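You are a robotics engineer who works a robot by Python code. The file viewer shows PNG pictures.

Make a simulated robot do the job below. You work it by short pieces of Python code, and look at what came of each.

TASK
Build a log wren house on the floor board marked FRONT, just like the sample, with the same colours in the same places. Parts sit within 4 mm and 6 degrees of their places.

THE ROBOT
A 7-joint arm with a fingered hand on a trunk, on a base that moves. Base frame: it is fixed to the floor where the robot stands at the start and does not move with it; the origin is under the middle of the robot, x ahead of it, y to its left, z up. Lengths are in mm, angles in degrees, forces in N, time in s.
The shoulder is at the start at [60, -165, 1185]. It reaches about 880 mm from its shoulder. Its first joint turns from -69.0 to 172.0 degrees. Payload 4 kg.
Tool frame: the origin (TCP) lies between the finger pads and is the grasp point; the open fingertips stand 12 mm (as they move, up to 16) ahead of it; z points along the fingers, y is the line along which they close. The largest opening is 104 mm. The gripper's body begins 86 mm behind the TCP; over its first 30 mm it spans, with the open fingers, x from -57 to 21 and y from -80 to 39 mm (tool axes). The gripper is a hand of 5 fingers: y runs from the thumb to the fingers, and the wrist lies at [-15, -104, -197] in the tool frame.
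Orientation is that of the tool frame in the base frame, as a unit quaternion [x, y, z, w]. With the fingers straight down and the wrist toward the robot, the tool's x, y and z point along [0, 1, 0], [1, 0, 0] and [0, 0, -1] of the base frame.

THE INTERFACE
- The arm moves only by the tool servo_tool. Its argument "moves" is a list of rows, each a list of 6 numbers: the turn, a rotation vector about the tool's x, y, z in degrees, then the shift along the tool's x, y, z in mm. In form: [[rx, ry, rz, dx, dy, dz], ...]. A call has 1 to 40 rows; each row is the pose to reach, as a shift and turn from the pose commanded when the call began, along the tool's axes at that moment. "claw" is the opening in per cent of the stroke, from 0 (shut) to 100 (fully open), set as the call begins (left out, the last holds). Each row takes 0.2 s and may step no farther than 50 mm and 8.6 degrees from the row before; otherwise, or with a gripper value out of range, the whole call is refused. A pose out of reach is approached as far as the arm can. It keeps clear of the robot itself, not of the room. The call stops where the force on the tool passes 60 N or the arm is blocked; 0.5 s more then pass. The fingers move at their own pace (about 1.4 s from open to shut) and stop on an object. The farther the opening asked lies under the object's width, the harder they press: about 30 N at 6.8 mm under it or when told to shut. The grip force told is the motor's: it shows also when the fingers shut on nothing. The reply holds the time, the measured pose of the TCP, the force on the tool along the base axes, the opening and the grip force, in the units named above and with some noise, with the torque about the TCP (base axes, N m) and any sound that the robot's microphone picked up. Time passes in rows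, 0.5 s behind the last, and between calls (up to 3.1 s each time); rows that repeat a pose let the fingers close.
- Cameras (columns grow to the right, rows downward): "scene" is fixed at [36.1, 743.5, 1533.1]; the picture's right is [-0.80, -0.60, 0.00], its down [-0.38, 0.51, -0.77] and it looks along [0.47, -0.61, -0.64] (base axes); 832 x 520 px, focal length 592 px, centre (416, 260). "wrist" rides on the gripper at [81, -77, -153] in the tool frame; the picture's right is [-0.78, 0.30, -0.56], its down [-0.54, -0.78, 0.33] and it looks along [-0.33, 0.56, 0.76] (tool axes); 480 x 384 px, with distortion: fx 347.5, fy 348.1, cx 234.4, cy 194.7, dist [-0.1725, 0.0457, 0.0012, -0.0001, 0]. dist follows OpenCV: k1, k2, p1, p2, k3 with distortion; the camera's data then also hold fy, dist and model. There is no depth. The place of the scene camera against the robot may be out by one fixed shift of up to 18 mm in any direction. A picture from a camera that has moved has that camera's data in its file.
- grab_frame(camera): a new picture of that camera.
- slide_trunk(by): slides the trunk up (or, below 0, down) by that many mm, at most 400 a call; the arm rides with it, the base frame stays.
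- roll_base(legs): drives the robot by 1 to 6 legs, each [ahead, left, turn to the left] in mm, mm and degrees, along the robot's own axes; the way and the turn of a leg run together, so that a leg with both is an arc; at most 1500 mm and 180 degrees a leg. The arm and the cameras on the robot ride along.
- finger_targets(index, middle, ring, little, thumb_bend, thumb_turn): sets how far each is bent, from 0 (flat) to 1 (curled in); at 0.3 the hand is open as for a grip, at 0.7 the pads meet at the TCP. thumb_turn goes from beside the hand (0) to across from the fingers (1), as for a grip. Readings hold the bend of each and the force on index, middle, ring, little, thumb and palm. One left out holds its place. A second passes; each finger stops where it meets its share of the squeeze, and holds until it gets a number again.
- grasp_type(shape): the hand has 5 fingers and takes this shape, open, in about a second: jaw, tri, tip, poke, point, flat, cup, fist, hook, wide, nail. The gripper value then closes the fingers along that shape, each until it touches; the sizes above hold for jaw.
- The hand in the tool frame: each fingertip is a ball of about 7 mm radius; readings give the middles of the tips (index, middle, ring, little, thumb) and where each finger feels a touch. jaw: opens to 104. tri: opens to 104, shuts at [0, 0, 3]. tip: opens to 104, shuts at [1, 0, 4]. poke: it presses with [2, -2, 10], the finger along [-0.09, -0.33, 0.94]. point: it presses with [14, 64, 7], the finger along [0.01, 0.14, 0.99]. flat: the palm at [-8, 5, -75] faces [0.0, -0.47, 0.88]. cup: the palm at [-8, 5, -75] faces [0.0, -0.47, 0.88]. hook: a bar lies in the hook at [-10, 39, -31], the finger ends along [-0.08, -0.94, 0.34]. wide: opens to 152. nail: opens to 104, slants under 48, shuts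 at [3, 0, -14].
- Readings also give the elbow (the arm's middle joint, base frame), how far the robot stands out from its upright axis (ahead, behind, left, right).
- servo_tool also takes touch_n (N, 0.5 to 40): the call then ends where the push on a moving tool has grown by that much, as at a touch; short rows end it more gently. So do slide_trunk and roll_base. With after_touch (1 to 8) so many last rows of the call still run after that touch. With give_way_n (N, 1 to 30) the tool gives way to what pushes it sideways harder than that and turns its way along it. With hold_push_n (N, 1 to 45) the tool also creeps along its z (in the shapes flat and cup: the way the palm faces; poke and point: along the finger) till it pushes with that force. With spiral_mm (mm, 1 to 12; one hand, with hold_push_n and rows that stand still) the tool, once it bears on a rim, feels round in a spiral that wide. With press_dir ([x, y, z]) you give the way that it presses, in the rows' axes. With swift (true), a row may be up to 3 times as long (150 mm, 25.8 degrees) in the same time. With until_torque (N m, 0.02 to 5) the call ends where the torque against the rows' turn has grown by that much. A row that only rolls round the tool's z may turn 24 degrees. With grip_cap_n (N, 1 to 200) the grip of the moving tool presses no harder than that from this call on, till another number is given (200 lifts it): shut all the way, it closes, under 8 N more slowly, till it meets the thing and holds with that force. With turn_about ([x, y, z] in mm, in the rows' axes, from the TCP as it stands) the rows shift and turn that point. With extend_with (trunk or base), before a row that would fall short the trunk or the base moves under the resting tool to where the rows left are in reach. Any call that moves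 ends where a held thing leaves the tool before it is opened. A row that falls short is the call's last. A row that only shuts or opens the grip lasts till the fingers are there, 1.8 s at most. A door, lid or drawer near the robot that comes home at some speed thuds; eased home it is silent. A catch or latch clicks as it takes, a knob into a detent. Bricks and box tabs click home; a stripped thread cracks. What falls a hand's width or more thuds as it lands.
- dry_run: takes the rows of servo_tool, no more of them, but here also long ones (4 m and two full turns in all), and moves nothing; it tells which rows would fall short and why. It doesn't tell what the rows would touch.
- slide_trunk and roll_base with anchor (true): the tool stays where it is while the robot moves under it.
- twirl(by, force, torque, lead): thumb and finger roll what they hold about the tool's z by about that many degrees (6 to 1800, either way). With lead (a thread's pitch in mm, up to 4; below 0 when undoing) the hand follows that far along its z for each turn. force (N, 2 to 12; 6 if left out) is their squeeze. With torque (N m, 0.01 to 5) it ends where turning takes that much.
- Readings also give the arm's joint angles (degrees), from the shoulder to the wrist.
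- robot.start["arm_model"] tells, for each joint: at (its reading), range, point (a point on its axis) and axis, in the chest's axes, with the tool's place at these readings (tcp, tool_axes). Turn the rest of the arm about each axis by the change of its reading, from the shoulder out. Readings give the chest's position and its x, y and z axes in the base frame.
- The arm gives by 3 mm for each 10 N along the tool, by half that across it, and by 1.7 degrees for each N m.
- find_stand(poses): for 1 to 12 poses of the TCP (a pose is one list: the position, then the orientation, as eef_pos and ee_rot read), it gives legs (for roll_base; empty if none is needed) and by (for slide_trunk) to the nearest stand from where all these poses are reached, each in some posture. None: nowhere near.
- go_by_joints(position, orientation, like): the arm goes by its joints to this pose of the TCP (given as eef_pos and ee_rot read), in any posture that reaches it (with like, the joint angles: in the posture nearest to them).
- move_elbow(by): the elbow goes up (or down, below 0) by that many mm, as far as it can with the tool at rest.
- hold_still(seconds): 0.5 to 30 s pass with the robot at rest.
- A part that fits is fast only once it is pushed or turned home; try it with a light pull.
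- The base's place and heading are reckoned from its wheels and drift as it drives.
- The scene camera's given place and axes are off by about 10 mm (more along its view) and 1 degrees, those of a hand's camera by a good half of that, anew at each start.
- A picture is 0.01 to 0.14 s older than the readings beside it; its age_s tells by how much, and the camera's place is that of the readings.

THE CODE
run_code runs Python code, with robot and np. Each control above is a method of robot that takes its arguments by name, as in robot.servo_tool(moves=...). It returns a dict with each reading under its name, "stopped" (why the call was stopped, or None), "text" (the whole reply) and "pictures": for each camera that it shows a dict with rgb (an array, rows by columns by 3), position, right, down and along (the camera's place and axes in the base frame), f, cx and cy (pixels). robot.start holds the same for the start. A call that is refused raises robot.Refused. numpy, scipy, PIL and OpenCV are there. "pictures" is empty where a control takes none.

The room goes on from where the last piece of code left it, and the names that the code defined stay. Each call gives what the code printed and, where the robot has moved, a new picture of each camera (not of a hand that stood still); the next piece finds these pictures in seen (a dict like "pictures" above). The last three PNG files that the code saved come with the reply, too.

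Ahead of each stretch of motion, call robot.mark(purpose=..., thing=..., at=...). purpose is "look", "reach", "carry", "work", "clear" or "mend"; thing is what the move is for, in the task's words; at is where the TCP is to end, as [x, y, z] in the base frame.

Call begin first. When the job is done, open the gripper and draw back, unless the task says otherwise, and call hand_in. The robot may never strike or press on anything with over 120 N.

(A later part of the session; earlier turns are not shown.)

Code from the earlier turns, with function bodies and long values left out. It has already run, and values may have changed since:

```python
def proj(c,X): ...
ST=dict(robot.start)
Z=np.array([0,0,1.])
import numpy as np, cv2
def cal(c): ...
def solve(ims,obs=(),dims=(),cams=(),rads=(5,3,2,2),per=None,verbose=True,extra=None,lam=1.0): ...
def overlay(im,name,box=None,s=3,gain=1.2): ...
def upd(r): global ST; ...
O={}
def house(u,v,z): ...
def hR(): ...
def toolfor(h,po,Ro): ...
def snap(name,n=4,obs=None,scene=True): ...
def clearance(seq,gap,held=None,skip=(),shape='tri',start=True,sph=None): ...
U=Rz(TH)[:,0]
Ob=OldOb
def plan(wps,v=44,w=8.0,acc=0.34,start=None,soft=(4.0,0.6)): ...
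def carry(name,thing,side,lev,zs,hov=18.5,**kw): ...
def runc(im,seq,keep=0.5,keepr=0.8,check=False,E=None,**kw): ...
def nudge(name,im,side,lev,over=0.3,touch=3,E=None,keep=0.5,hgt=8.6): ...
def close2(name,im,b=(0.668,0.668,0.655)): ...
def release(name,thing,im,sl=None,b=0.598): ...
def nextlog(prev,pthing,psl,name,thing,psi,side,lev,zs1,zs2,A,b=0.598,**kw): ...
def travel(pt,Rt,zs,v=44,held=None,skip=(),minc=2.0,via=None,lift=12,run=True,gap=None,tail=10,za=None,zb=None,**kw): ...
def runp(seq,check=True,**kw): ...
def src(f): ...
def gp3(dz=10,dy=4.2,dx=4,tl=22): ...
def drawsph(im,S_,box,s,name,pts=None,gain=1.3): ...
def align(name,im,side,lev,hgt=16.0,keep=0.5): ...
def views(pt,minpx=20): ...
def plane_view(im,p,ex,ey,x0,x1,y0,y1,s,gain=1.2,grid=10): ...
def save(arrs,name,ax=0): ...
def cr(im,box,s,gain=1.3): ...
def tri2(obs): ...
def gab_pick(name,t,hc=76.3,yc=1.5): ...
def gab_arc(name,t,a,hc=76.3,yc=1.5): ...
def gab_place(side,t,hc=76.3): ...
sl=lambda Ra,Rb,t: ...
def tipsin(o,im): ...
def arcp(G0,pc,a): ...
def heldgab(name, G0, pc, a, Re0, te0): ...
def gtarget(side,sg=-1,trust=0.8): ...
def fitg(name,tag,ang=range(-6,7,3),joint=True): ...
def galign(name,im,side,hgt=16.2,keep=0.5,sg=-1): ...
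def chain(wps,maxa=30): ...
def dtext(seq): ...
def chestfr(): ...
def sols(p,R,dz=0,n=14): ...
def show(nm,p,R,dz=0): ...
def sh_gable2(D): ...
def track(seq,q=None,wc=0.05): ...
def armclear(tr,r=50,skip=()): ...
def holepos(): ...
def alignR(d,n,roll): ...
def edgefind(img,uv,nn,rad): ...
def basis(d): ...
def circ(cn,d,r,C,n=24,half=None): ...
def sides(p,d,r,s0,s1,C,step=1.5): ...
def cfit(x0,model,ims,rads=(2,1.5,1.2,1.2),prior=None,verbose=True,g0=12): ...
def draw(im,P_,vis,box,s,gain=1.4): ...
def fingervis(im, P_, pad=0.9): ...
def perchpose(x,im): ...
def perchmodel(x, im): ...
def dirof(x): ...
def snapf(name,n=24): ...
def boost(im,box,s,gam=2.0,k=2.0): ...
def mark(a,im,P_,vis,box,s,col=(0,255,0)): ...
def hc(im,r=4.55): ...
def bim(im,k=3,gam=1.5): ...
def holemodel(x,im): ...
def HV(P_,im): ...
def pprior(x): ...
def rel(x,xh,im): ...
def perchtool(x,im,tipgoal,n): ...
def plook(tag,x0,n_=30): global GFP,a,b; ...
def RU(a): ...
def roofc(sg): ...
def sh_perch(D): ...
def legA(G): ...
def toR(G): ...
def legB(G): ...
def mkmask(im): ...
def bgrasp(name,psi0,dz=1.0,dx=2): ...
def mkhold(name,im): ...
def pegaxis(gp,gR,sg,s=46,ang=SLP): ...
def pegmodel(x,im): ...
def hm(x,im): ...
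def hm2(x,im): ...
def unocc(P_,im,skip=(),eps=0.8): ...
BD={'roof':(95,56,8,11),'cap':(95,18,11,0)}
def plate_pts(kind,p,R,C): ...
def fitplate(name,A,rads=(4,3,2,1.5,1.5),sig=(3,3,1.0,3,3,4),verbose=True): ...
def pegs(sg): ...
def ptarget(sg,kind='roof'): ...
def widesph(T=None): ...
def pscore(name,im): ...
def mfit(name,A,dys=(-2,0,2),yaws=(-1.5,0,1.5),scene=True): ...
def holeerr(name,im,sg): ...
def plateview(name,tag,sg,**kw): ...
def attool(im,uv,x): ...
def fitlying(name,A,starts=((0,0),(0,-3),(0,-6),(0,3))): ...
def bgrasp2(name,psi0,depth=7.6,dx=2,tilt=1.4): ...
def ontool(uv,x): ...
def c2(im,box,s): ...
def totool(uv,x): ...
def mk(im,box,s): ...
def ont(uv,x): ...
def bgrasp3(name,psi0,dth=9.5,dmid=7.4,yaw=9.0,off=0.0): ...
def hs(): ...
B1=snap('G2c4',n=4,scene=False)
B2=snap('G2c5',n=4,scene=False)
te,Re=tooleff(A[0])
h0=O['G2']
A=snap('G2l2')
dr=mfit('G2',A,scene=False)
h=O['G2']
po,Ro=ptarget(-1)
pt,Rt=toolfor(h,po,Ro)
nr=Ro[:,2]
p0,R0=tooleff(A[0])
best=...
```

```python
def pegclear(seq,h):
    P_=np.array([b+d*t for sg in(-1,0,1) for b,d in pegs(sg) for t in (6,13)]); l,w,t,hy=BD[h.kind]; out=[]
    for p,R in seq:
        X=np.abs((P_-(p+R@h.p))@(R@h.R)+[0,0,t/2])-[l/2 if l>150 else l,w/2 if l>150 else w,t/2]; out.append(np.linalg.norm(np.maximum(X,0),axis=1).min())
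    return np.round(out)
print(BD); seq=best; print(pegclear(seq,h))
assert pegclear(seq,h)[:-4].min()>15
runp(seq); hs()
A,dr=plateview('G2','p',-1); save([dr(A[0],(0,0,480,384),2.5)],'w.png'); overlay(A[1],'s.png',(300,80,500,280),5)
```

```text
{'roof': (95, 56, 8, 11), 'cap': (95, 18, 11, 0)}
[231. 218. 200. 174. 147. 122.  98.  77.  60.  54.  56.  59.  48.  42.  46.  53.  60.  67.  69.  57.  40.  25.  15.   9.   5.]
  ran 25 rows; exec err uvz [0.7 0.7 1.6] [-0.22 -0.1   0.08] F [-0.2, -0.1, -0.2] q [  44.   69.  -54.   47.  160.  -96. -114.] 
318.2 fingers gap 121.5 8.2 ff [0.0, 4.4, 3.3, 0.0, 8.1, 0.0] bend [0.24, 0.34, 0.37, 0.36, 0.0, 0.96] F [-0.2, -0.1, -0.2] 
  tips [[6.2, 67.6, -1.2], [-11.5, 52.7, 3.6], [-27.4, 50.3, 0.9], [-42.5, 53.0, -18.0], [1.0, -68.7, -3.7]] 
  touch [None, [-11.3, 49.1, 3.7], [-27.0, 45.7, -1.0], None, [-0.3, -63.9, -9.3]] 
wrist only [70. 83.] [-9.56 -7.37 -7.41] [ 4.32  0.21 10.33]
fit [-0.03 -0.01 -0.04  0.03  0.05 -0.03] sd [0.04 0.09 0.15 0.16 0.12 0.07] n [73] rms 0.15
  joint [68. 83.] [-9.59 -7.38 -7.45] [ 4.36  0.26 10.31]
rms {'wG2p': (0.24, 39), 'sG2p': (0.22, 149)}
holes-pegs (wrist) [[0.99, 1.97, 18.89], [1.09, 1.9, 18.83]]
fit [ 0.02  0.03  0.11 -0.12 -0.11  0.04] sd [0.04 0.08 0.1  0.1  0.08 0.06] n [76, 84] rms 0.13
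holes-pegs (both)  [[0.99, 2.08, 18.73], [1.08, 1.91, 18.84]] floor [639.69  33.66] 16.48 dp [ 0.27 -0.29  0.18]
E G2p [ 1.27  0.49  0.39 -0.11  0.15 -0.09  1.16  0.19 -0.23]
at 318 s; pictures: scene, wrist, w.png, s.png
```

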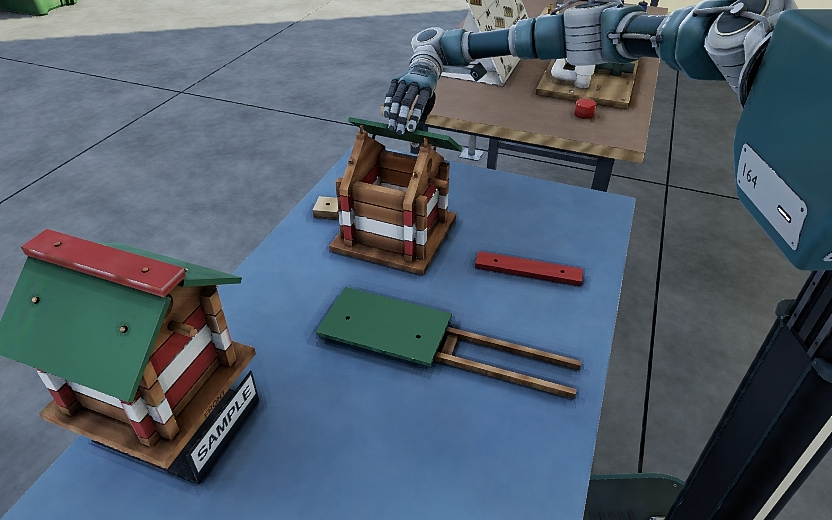

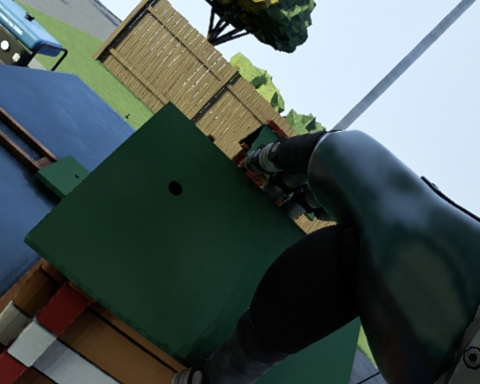

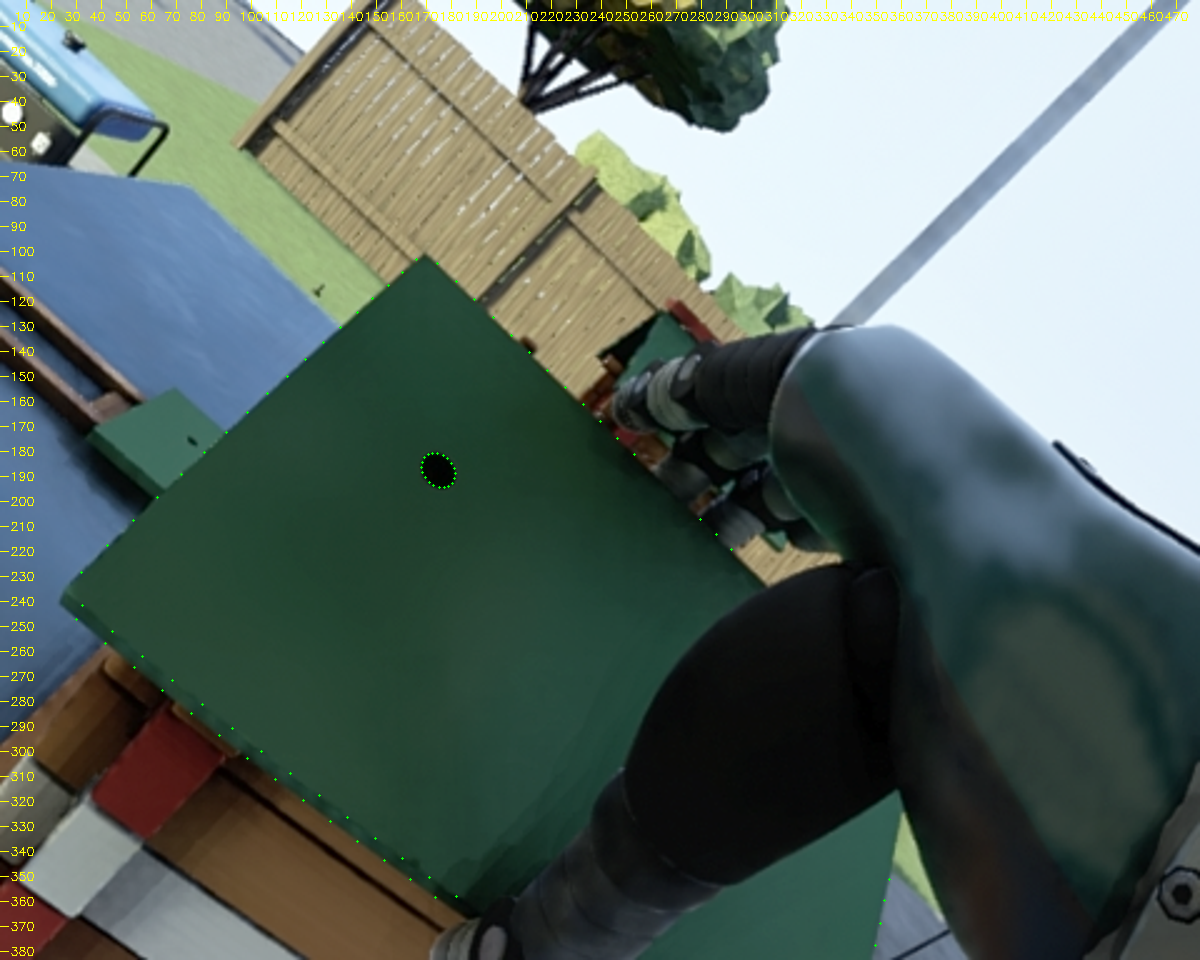

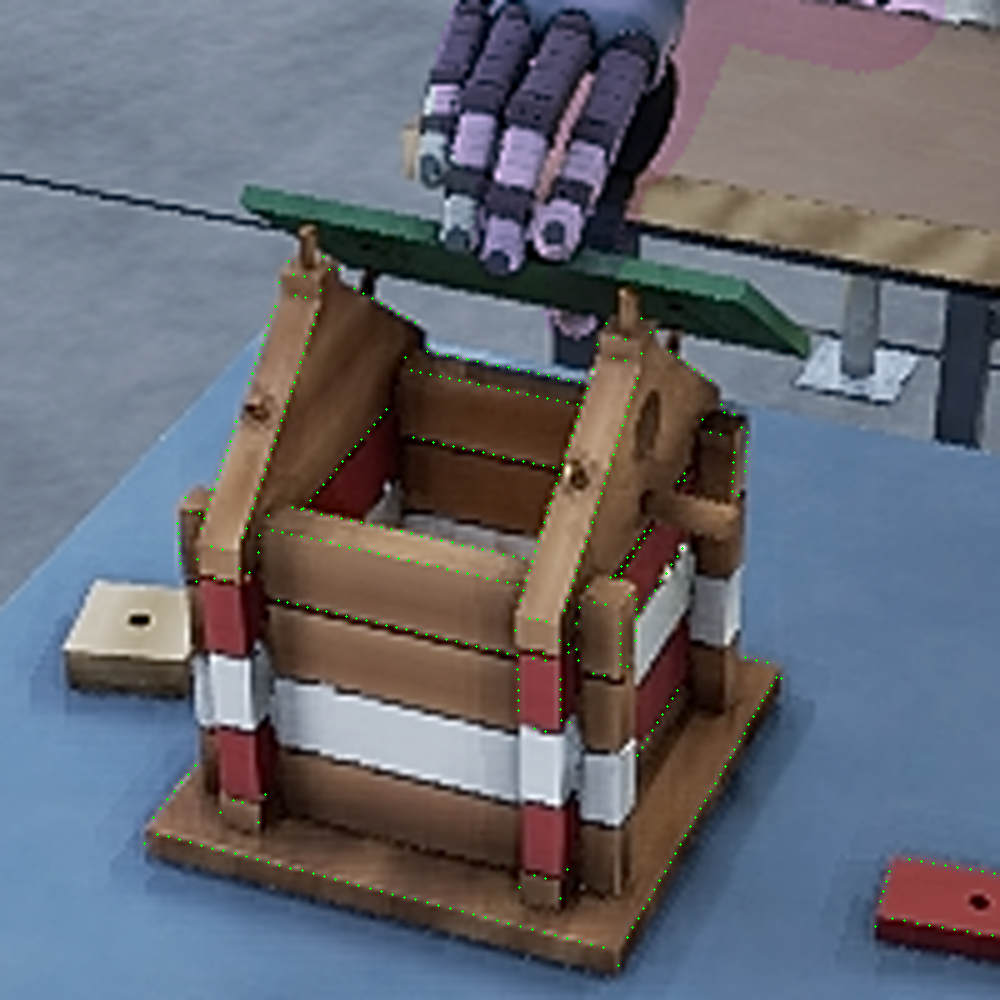

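```python
h=O['G2']; po,Ro=ptarget(-1); pt,Rt=toolfor(h,po,Ro); nr=Ro[:,2]
runc(A[0],[(pt+16*nr,Rt),(pt+13*nr,Rt)],keep=.8)
A,dr=plateview('G2','q',-1,dys=(0,),yaws=(0,))
def pegdraw(im,box,s,sg,name):
    c=cal(im); x=cr(im,box,s,1.8).copy(); h=O[name]; p,R=h.pose(im); l,w,t,hy=BD[h.kind]; th=np.linspace(0,2*np.pi,16,endpoint=False)
    def dots(P_,col):
        for u_,v_ in proj(c,P_): cv2.circle(x,(int((u_-box[0]+.5)*s),int((v_-box[1]+.5)*s)),1,col,-1)
    for b,d in pegs(sg):
        e1=hR()[:,0]; e2=np.cross(d,e1); L=11 if sg else 13
        dots(np.array([b+L*d+3*(np.cos(a)*e1+np.sin(a)*e2) for a in th]),(255,255,0))
    for s_ in(60,-60):
        dots(np.array([p+R@[s_+3.9*np.cos(a),hy+3.9*np.sin(a),-t if R[:,2]@(c['position']-p)<0 else 0] for a in th]),(0,255,255))
    return x
save([cr(A[1],(345,110,465,165),13,1.8),pegdraw(A[1],(345,110,465,165),13,-1,'G2')],'s.png'); save([dr(A[0],(0,0,480,384),2.5,1.8)],'w.png')
```

```text
ran 2 F [0.3, 0.7, -0.3] M [0.04, 0.0, 0.01] 
wrist only [64. 83.] [-9.56 -7.66 -7.56] [ 4.27  0.31 10.37]
fit [ 0.01 -0.05 -0.05  0.02  0.02  0.01] sd [0.04 0.1  0.16 0.16 0.13 0.08] n [71] rms 0.19
  joint [64. 83.] [-9.54 -7.71 -7.6 ] [ 4.29  0.32 10.38]
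rms {'wG2q': (0.16, 39), 'sG2q': (0.22, 150)}
holes-pegs (wrist) [[0.27, -1.08, 13.35], [0.37, -1.41, 13.14]]
fit [-0.01  0.04  0.02 -0.08 -0.09 -0.02] sd [0.04 0.09 0.12 0.11 0.09 0.07] n [69, 78] rms 0.14
holes-pegs (both)  [[0.28, -1.04, 13.27], [0.38, -1.35, 13.22]] floor [639.69  33.61] 16.45 dp [ 0.16 -0.23  0.08]
E G2q [ 1.31 -0.08 -0.25 -0.38  0.19 -0.21  1.35 -0.26 -0.66]
at 319 s; pictures: scene, wrist, s.png, w.png
```

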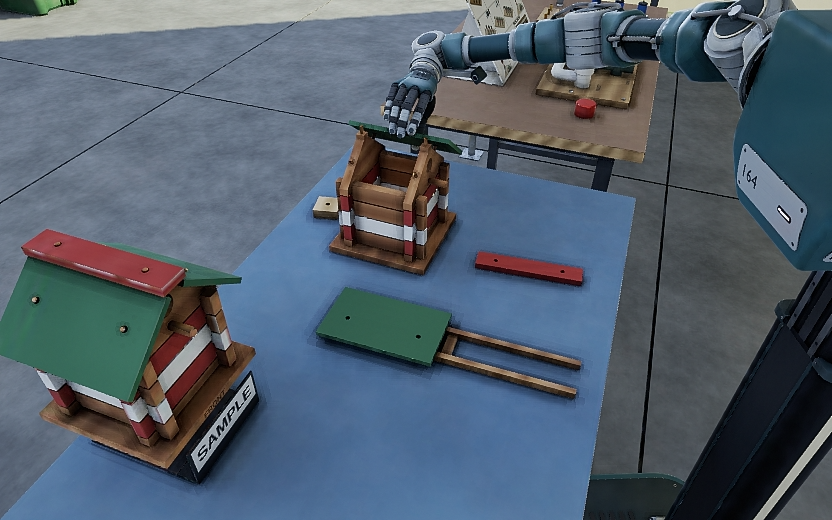

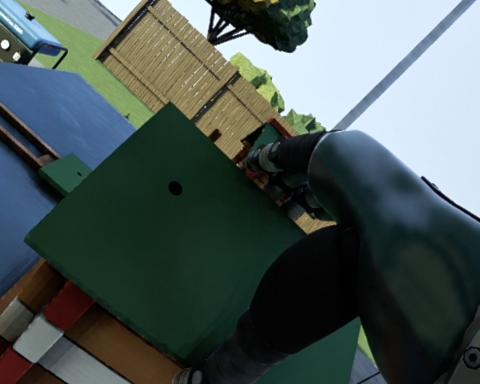

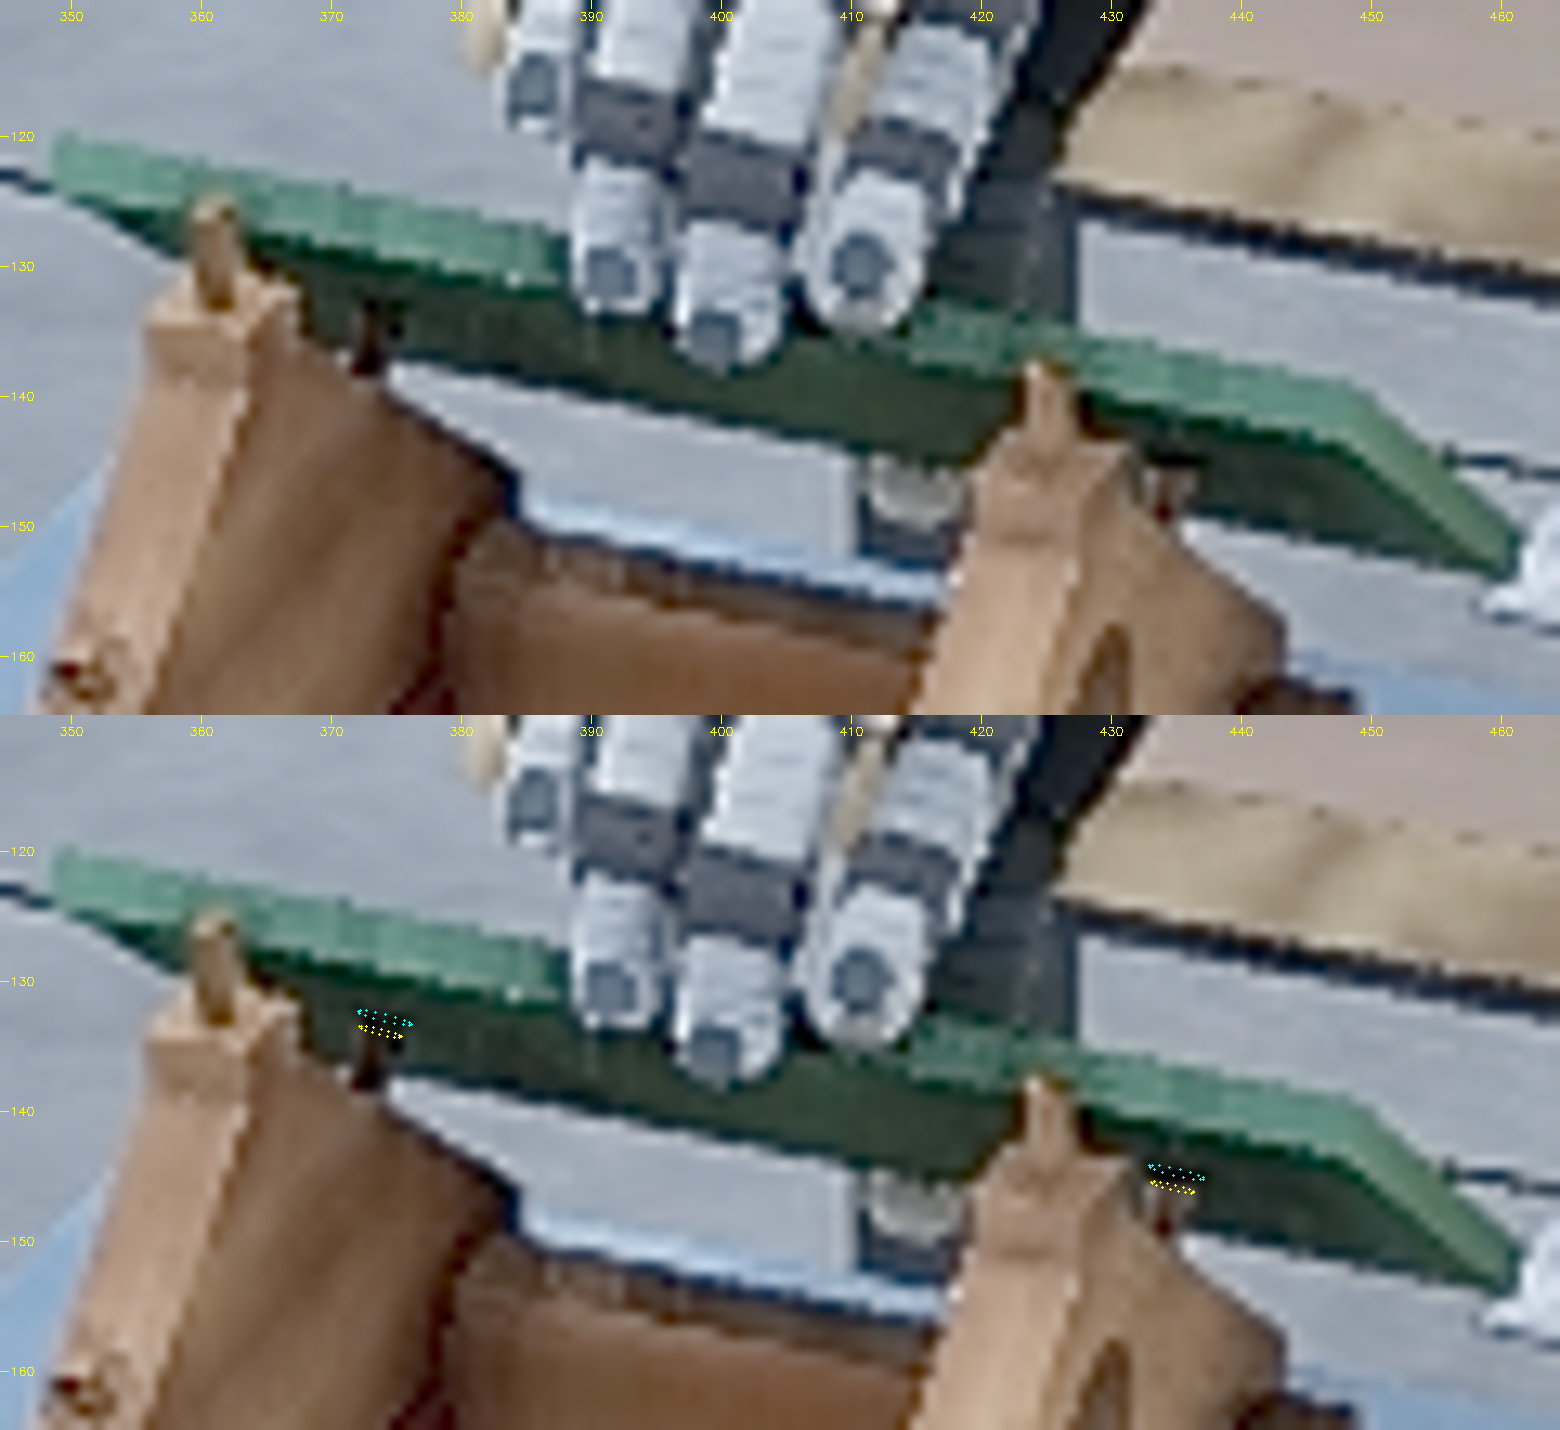

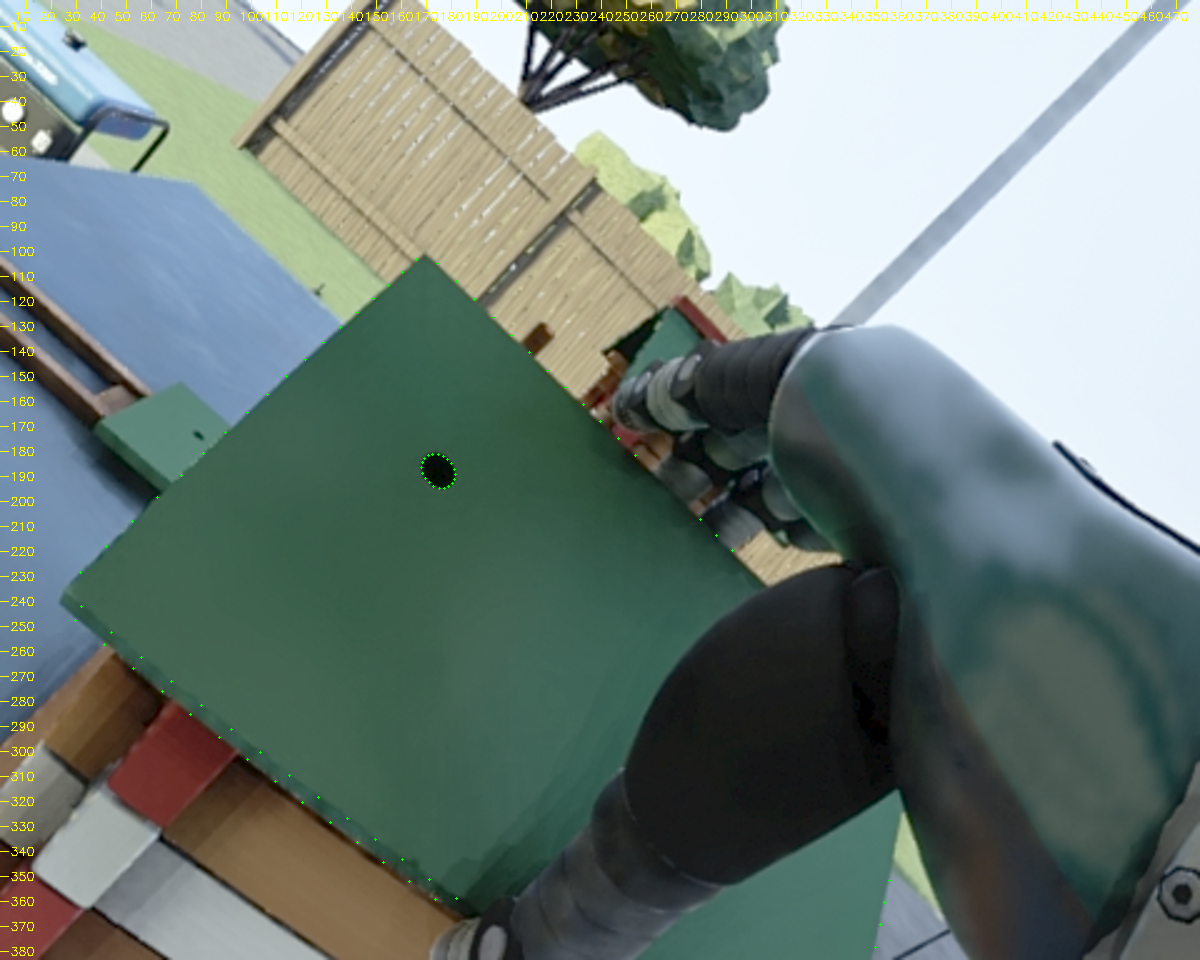

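```python
def cyl(im,b,d,L,r=3):
    c=cal(im); v=c['position']-b; s=np.cross(d,v); s/=np.linalg.norm(s); f=np.cross(s,d); ts=np.linspace(0,L,12); th=np.linspace(0,2*np.pi,20)
    return np.array([b+t*d+k*r*s for t in ts for k in(-1,1)]+[b+L*d+r*(np.cos(a)*s+np.sin(a)*f) for a in th])
def dotson(im,P_,box,s,g=1.6,col=(255,255,0)):
    x=cr(im,box,s,g).copy()
    for u_,v_ in proj(cal(im),P_): cv2.circle(x,(int((u_-box[0]+.5)*s),int((v_-box[1]+.5)*s)),2,col,-1)
    return x
b,d=pegs(0)[0]; box=(195,118,235,153)
save([cr(A[0],box,20,1.6),dotson(A[0],cyl(A[0],b,d,13),box,20)],'w.png',ax=1)
P_=np.vstack([cyl(A[1],b,d,13 if sg==0 else 11) for sg in(-1,0,1) for b,d in pegs(sg)]); save([dotson(A[1],P_,(340,118,450,185),14)],'s.png')
```

```text
at 319 s; pictures: w.png, s.png
```

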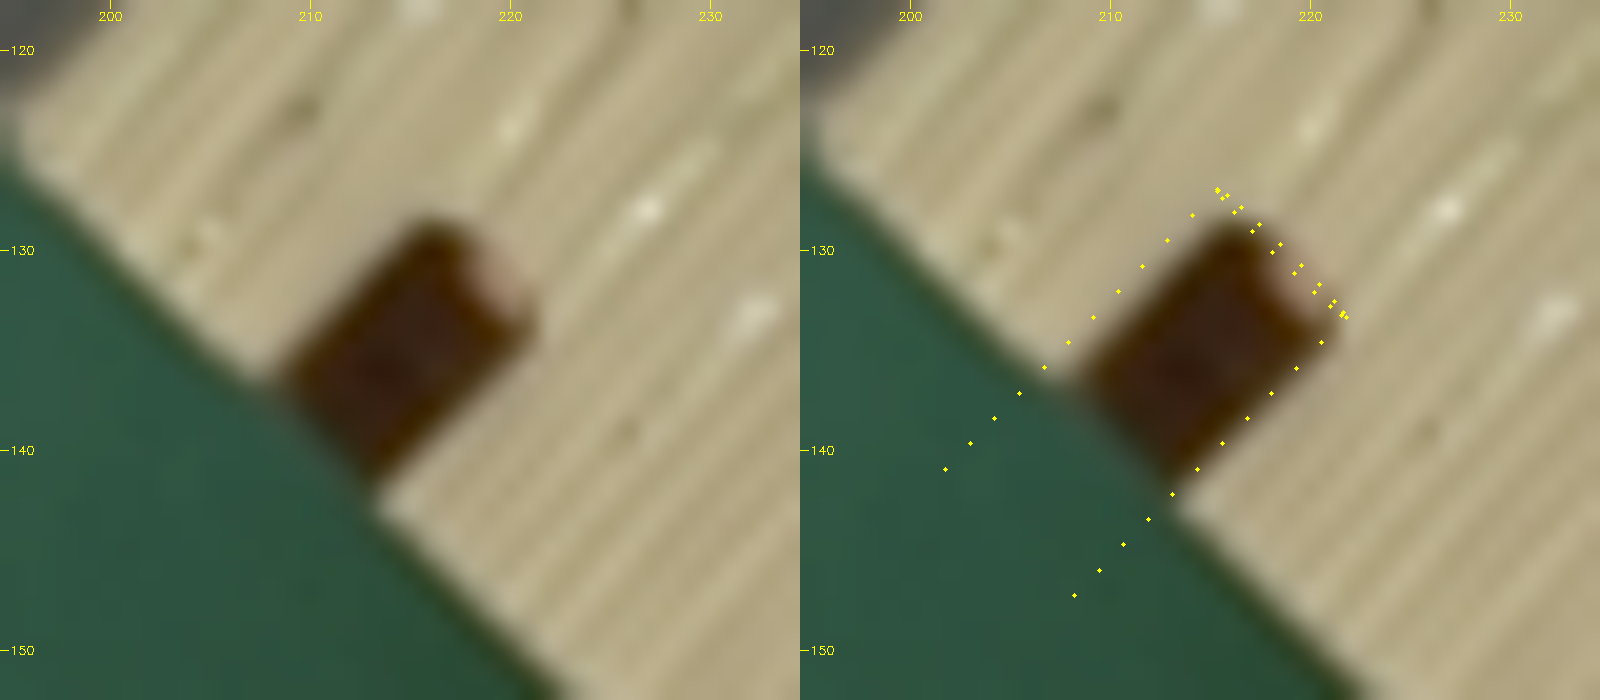

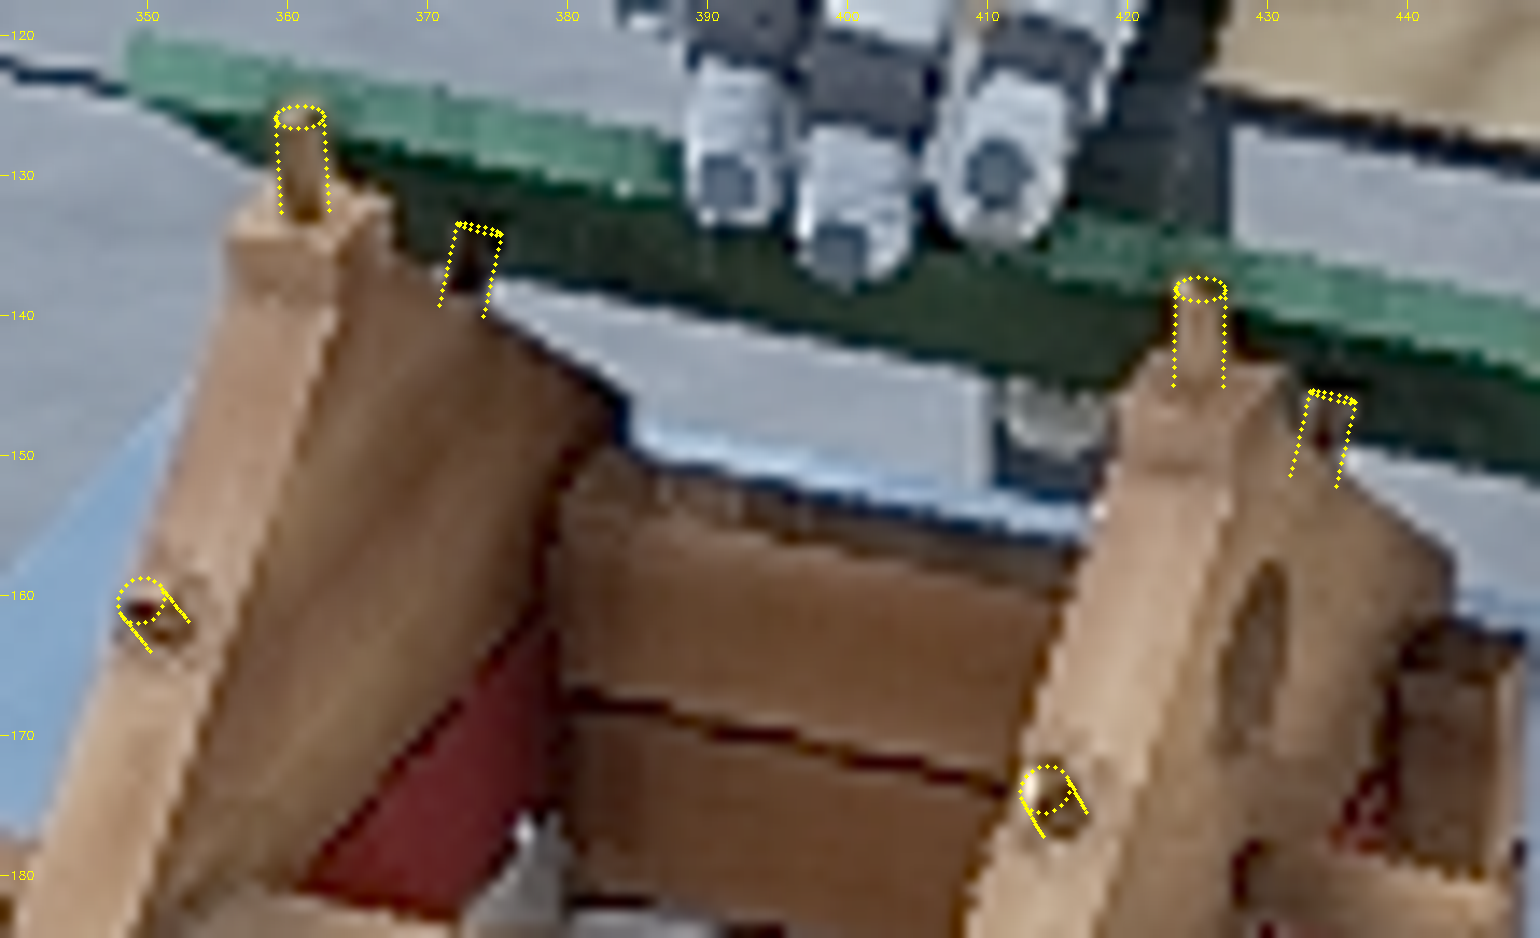

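```python
h=O['G2']; po,Ro=ptarget(-1); pt,Rt=toolfor(h,po,Ro); nr=Ro[:,2]; up=np.cross(nr,hR()[:,0]); pt=pt+0.25*hR()[:,0]-0.25*up
runc(A[0],[(pt+x*nr,Rt) for x in (12.6,11.2,9.5,7.5,5.5)],keep=.75,touch_n=3); hs()
A,dr=plateview('G2','d',-1,dys=(0,),yaws=(0,))
save([cr(A[1],(345,110,465,165),13,1.8),pegdraw(A[1],(345,110,465,165),13,-1,'G2')],'s.png'); save([dr(A[0],(0,0,480,384),2.5,1.8)],'w.png')
```

```text
ran 5 F [0.1, 0.3, 0.3] M [0.02, 0.0, 0.04] 
320.6 fingers gap 121.4 8.1 ff [0.0, 4.4, 3.4, 0.0, 8.2, 0.0] bend [0.24, 0.34, 0.37, 0.36, 0.0, 0.96] F [0.1, 0.3, 0.3] 
  tips [[6.2, 67.6, -1.2], [-11.5, 52.7, 3.6], [-27.4, 50.3, 0.9], [-42.5, 53.0, -18.0], [1.0, -68.7, -3.7]] 
  touch [None, [-10.7, 48.4, 4.5], [-27.0, 45.6, 0.0], None, [1.1, -62.5, -9.9]] 
wrist only [56. 79.] [-9.61 -7.5  -7.53] [ 4.38  0.61 10.32]
fit [ 0.03  0.09  0.16 -0.19 -0.14  0.  ] sd [0.05 0.1  0.18 0.18 0.15 0.08] n [65] rms 0.16
  joint [51. 77.] [-9.58 -7.41 -7.37] [ 4.17  0.49 10.33]
rms {'wG2d': (0.15, 40), 'sG2d': (0.22, 147)}
holes-pegs (wrist) [[-0.73, 0.5, 5.55], [-0.63, 0.79, 5.2]]
fit [ 0.05  0.06  0.27 -0.29 -0.26  0.08] sd [0.05 0.08 0.12 0.12 0.09 0.07] n [62, 62] rms 0.16
holes-pegs (both)  [[-0.74, 0.72, 5.15], [-0.64, 0.81, 5.2]] floor [639.5   33.67] 16.36 dp [0.27 0.1  0.09]
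E G2d [ 0.18  0.47  0.04 -0.05  0.03 -0.19 -0.23  0.43 -0.2 ]
at 321 s; pictures: scene, wrist, s.png, w.png
```

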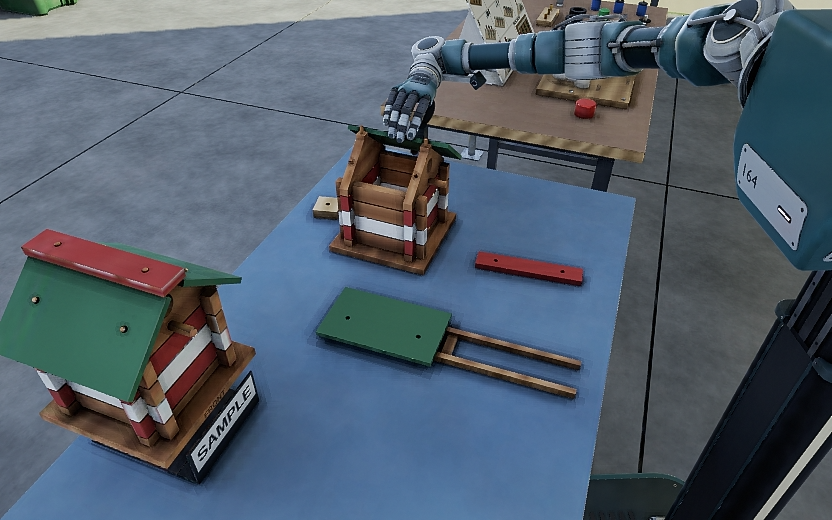

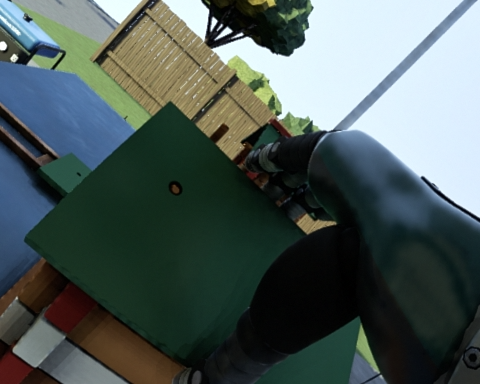

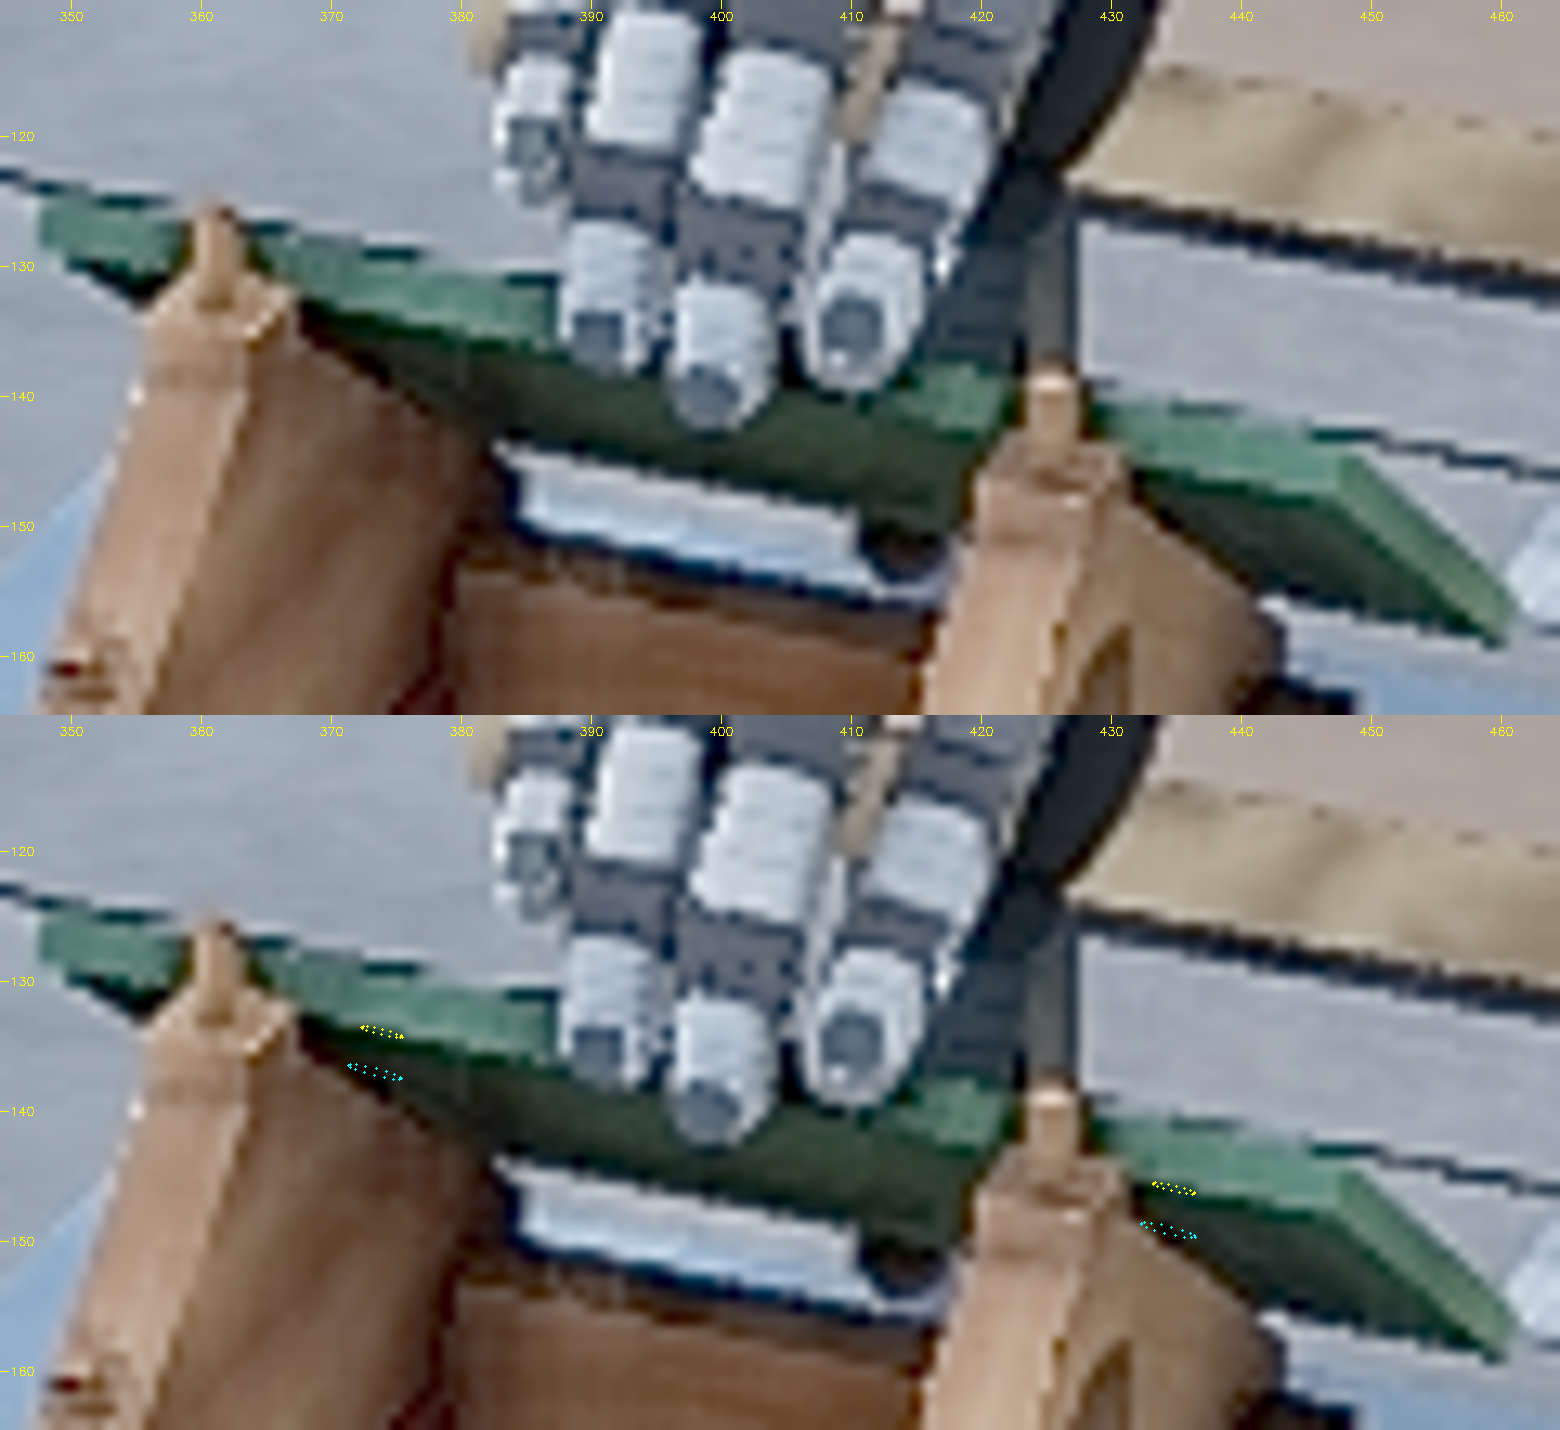

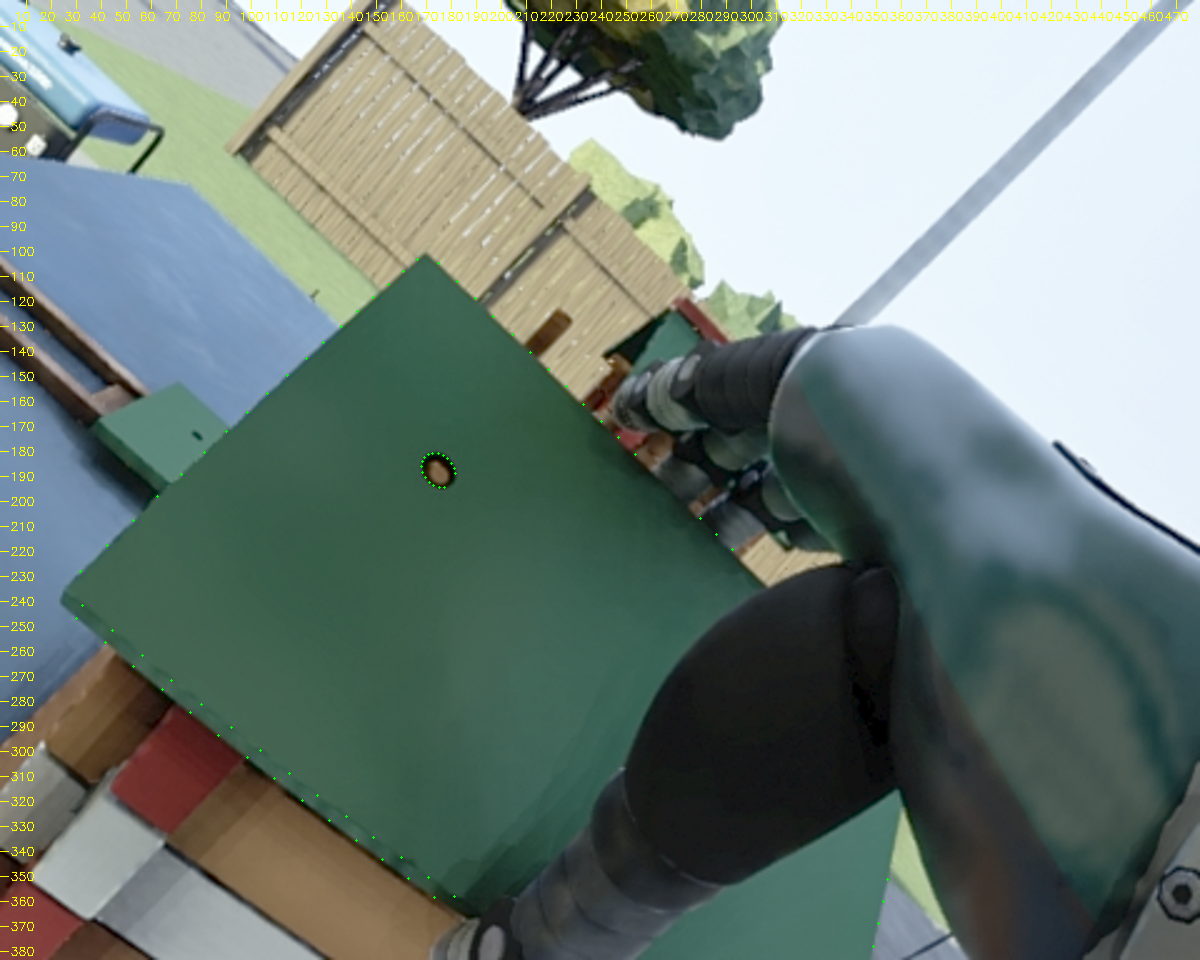

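```python
h=O['G2']; po,Ro=ptarget(-1); pt,Rt=toolfor(h,po,Ro); nr=Ro[:,2]; up=np.cross(nr,hR()[:,0]); pt=pt-0.2*hR()[:,0]-0.1*up
runc(A[0],[(pt+x*nr,Rt) for x in (3.5,1.8,0.5,-0.3)],keep=.75,touch_n=3); hs()
A,dr=plateview('G2','e',-1,dys=(0,),yaws=(0,))
save([cr(A[1],(335,110,475,200),11,1.6)],'s.png'); save([cr(A[0],(140,110,260,220),9,1.8)],'w.png')
```

```text
ran 4 F [-0.1, -0.1, 0.8] M [0.08, 0.02, -0.02] 
322.0 fingers gap 121.4 8.1 ff [0.0, 4.4, 3.5, 0.1, 8.4, 0.1] bend [0.24, 0.34, 0.37, 0.36, 0.0, 0.96] F [-0.1, -0.1, 0.8] 
  tips [[6.2, 67.6, -1.2], [-11.5, 52.7, 3.6], [-27.4, 50.3, 0.9], [-42.5, 53.0, -18.0], [1.0, -68.7, -3.7]] 
  touch [None, [-10.4, 48.4, 3.8], [-27.3, 46.0, 0.2], None, [1.0, -62.7, -10.7]] 
wrist only [47. 57.] [-9.54 -7.44 -7.6 ] [ 4.12  0.31 10.36]
fit [-0.03 -0.04 -0.08  0.06  0.08  0.  ] sd [0.08 0.14 0.33 0.31 0.28 0.08] n [54] rms 0.11
  joint [44. 57.] [-9.57 -7.48 -7.69] [ 4.19  0.38 10.36]
rms {'wG2e': (0.21, 43), 'sG2e': (0.22, 149)}
holes-pegs (wrist) [[0.11, 0.41, 0.3], [0.21, 0.46, 0.08]]
fit [ 0.05  0.07  0.13 -0.15 -0.15  0.02] sd [0.05 0.09 0.13 0.13 0.11 0.07] n [53, 62] rms 0.1
holes-pegs (both)  [[0.07, 0.52, 0.08], [0.17, 0.53, 0.1]] floor [639.82  33.61] 16.48 dp [ 0.15 -0.64 -0.16]
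E G2e [ 0.8   0.85  0.25 -0.14  0.06 -0.08  1.19  0.77 -0.47]
at 322 s; pictures: scene, wrist, s.png, w.png
```

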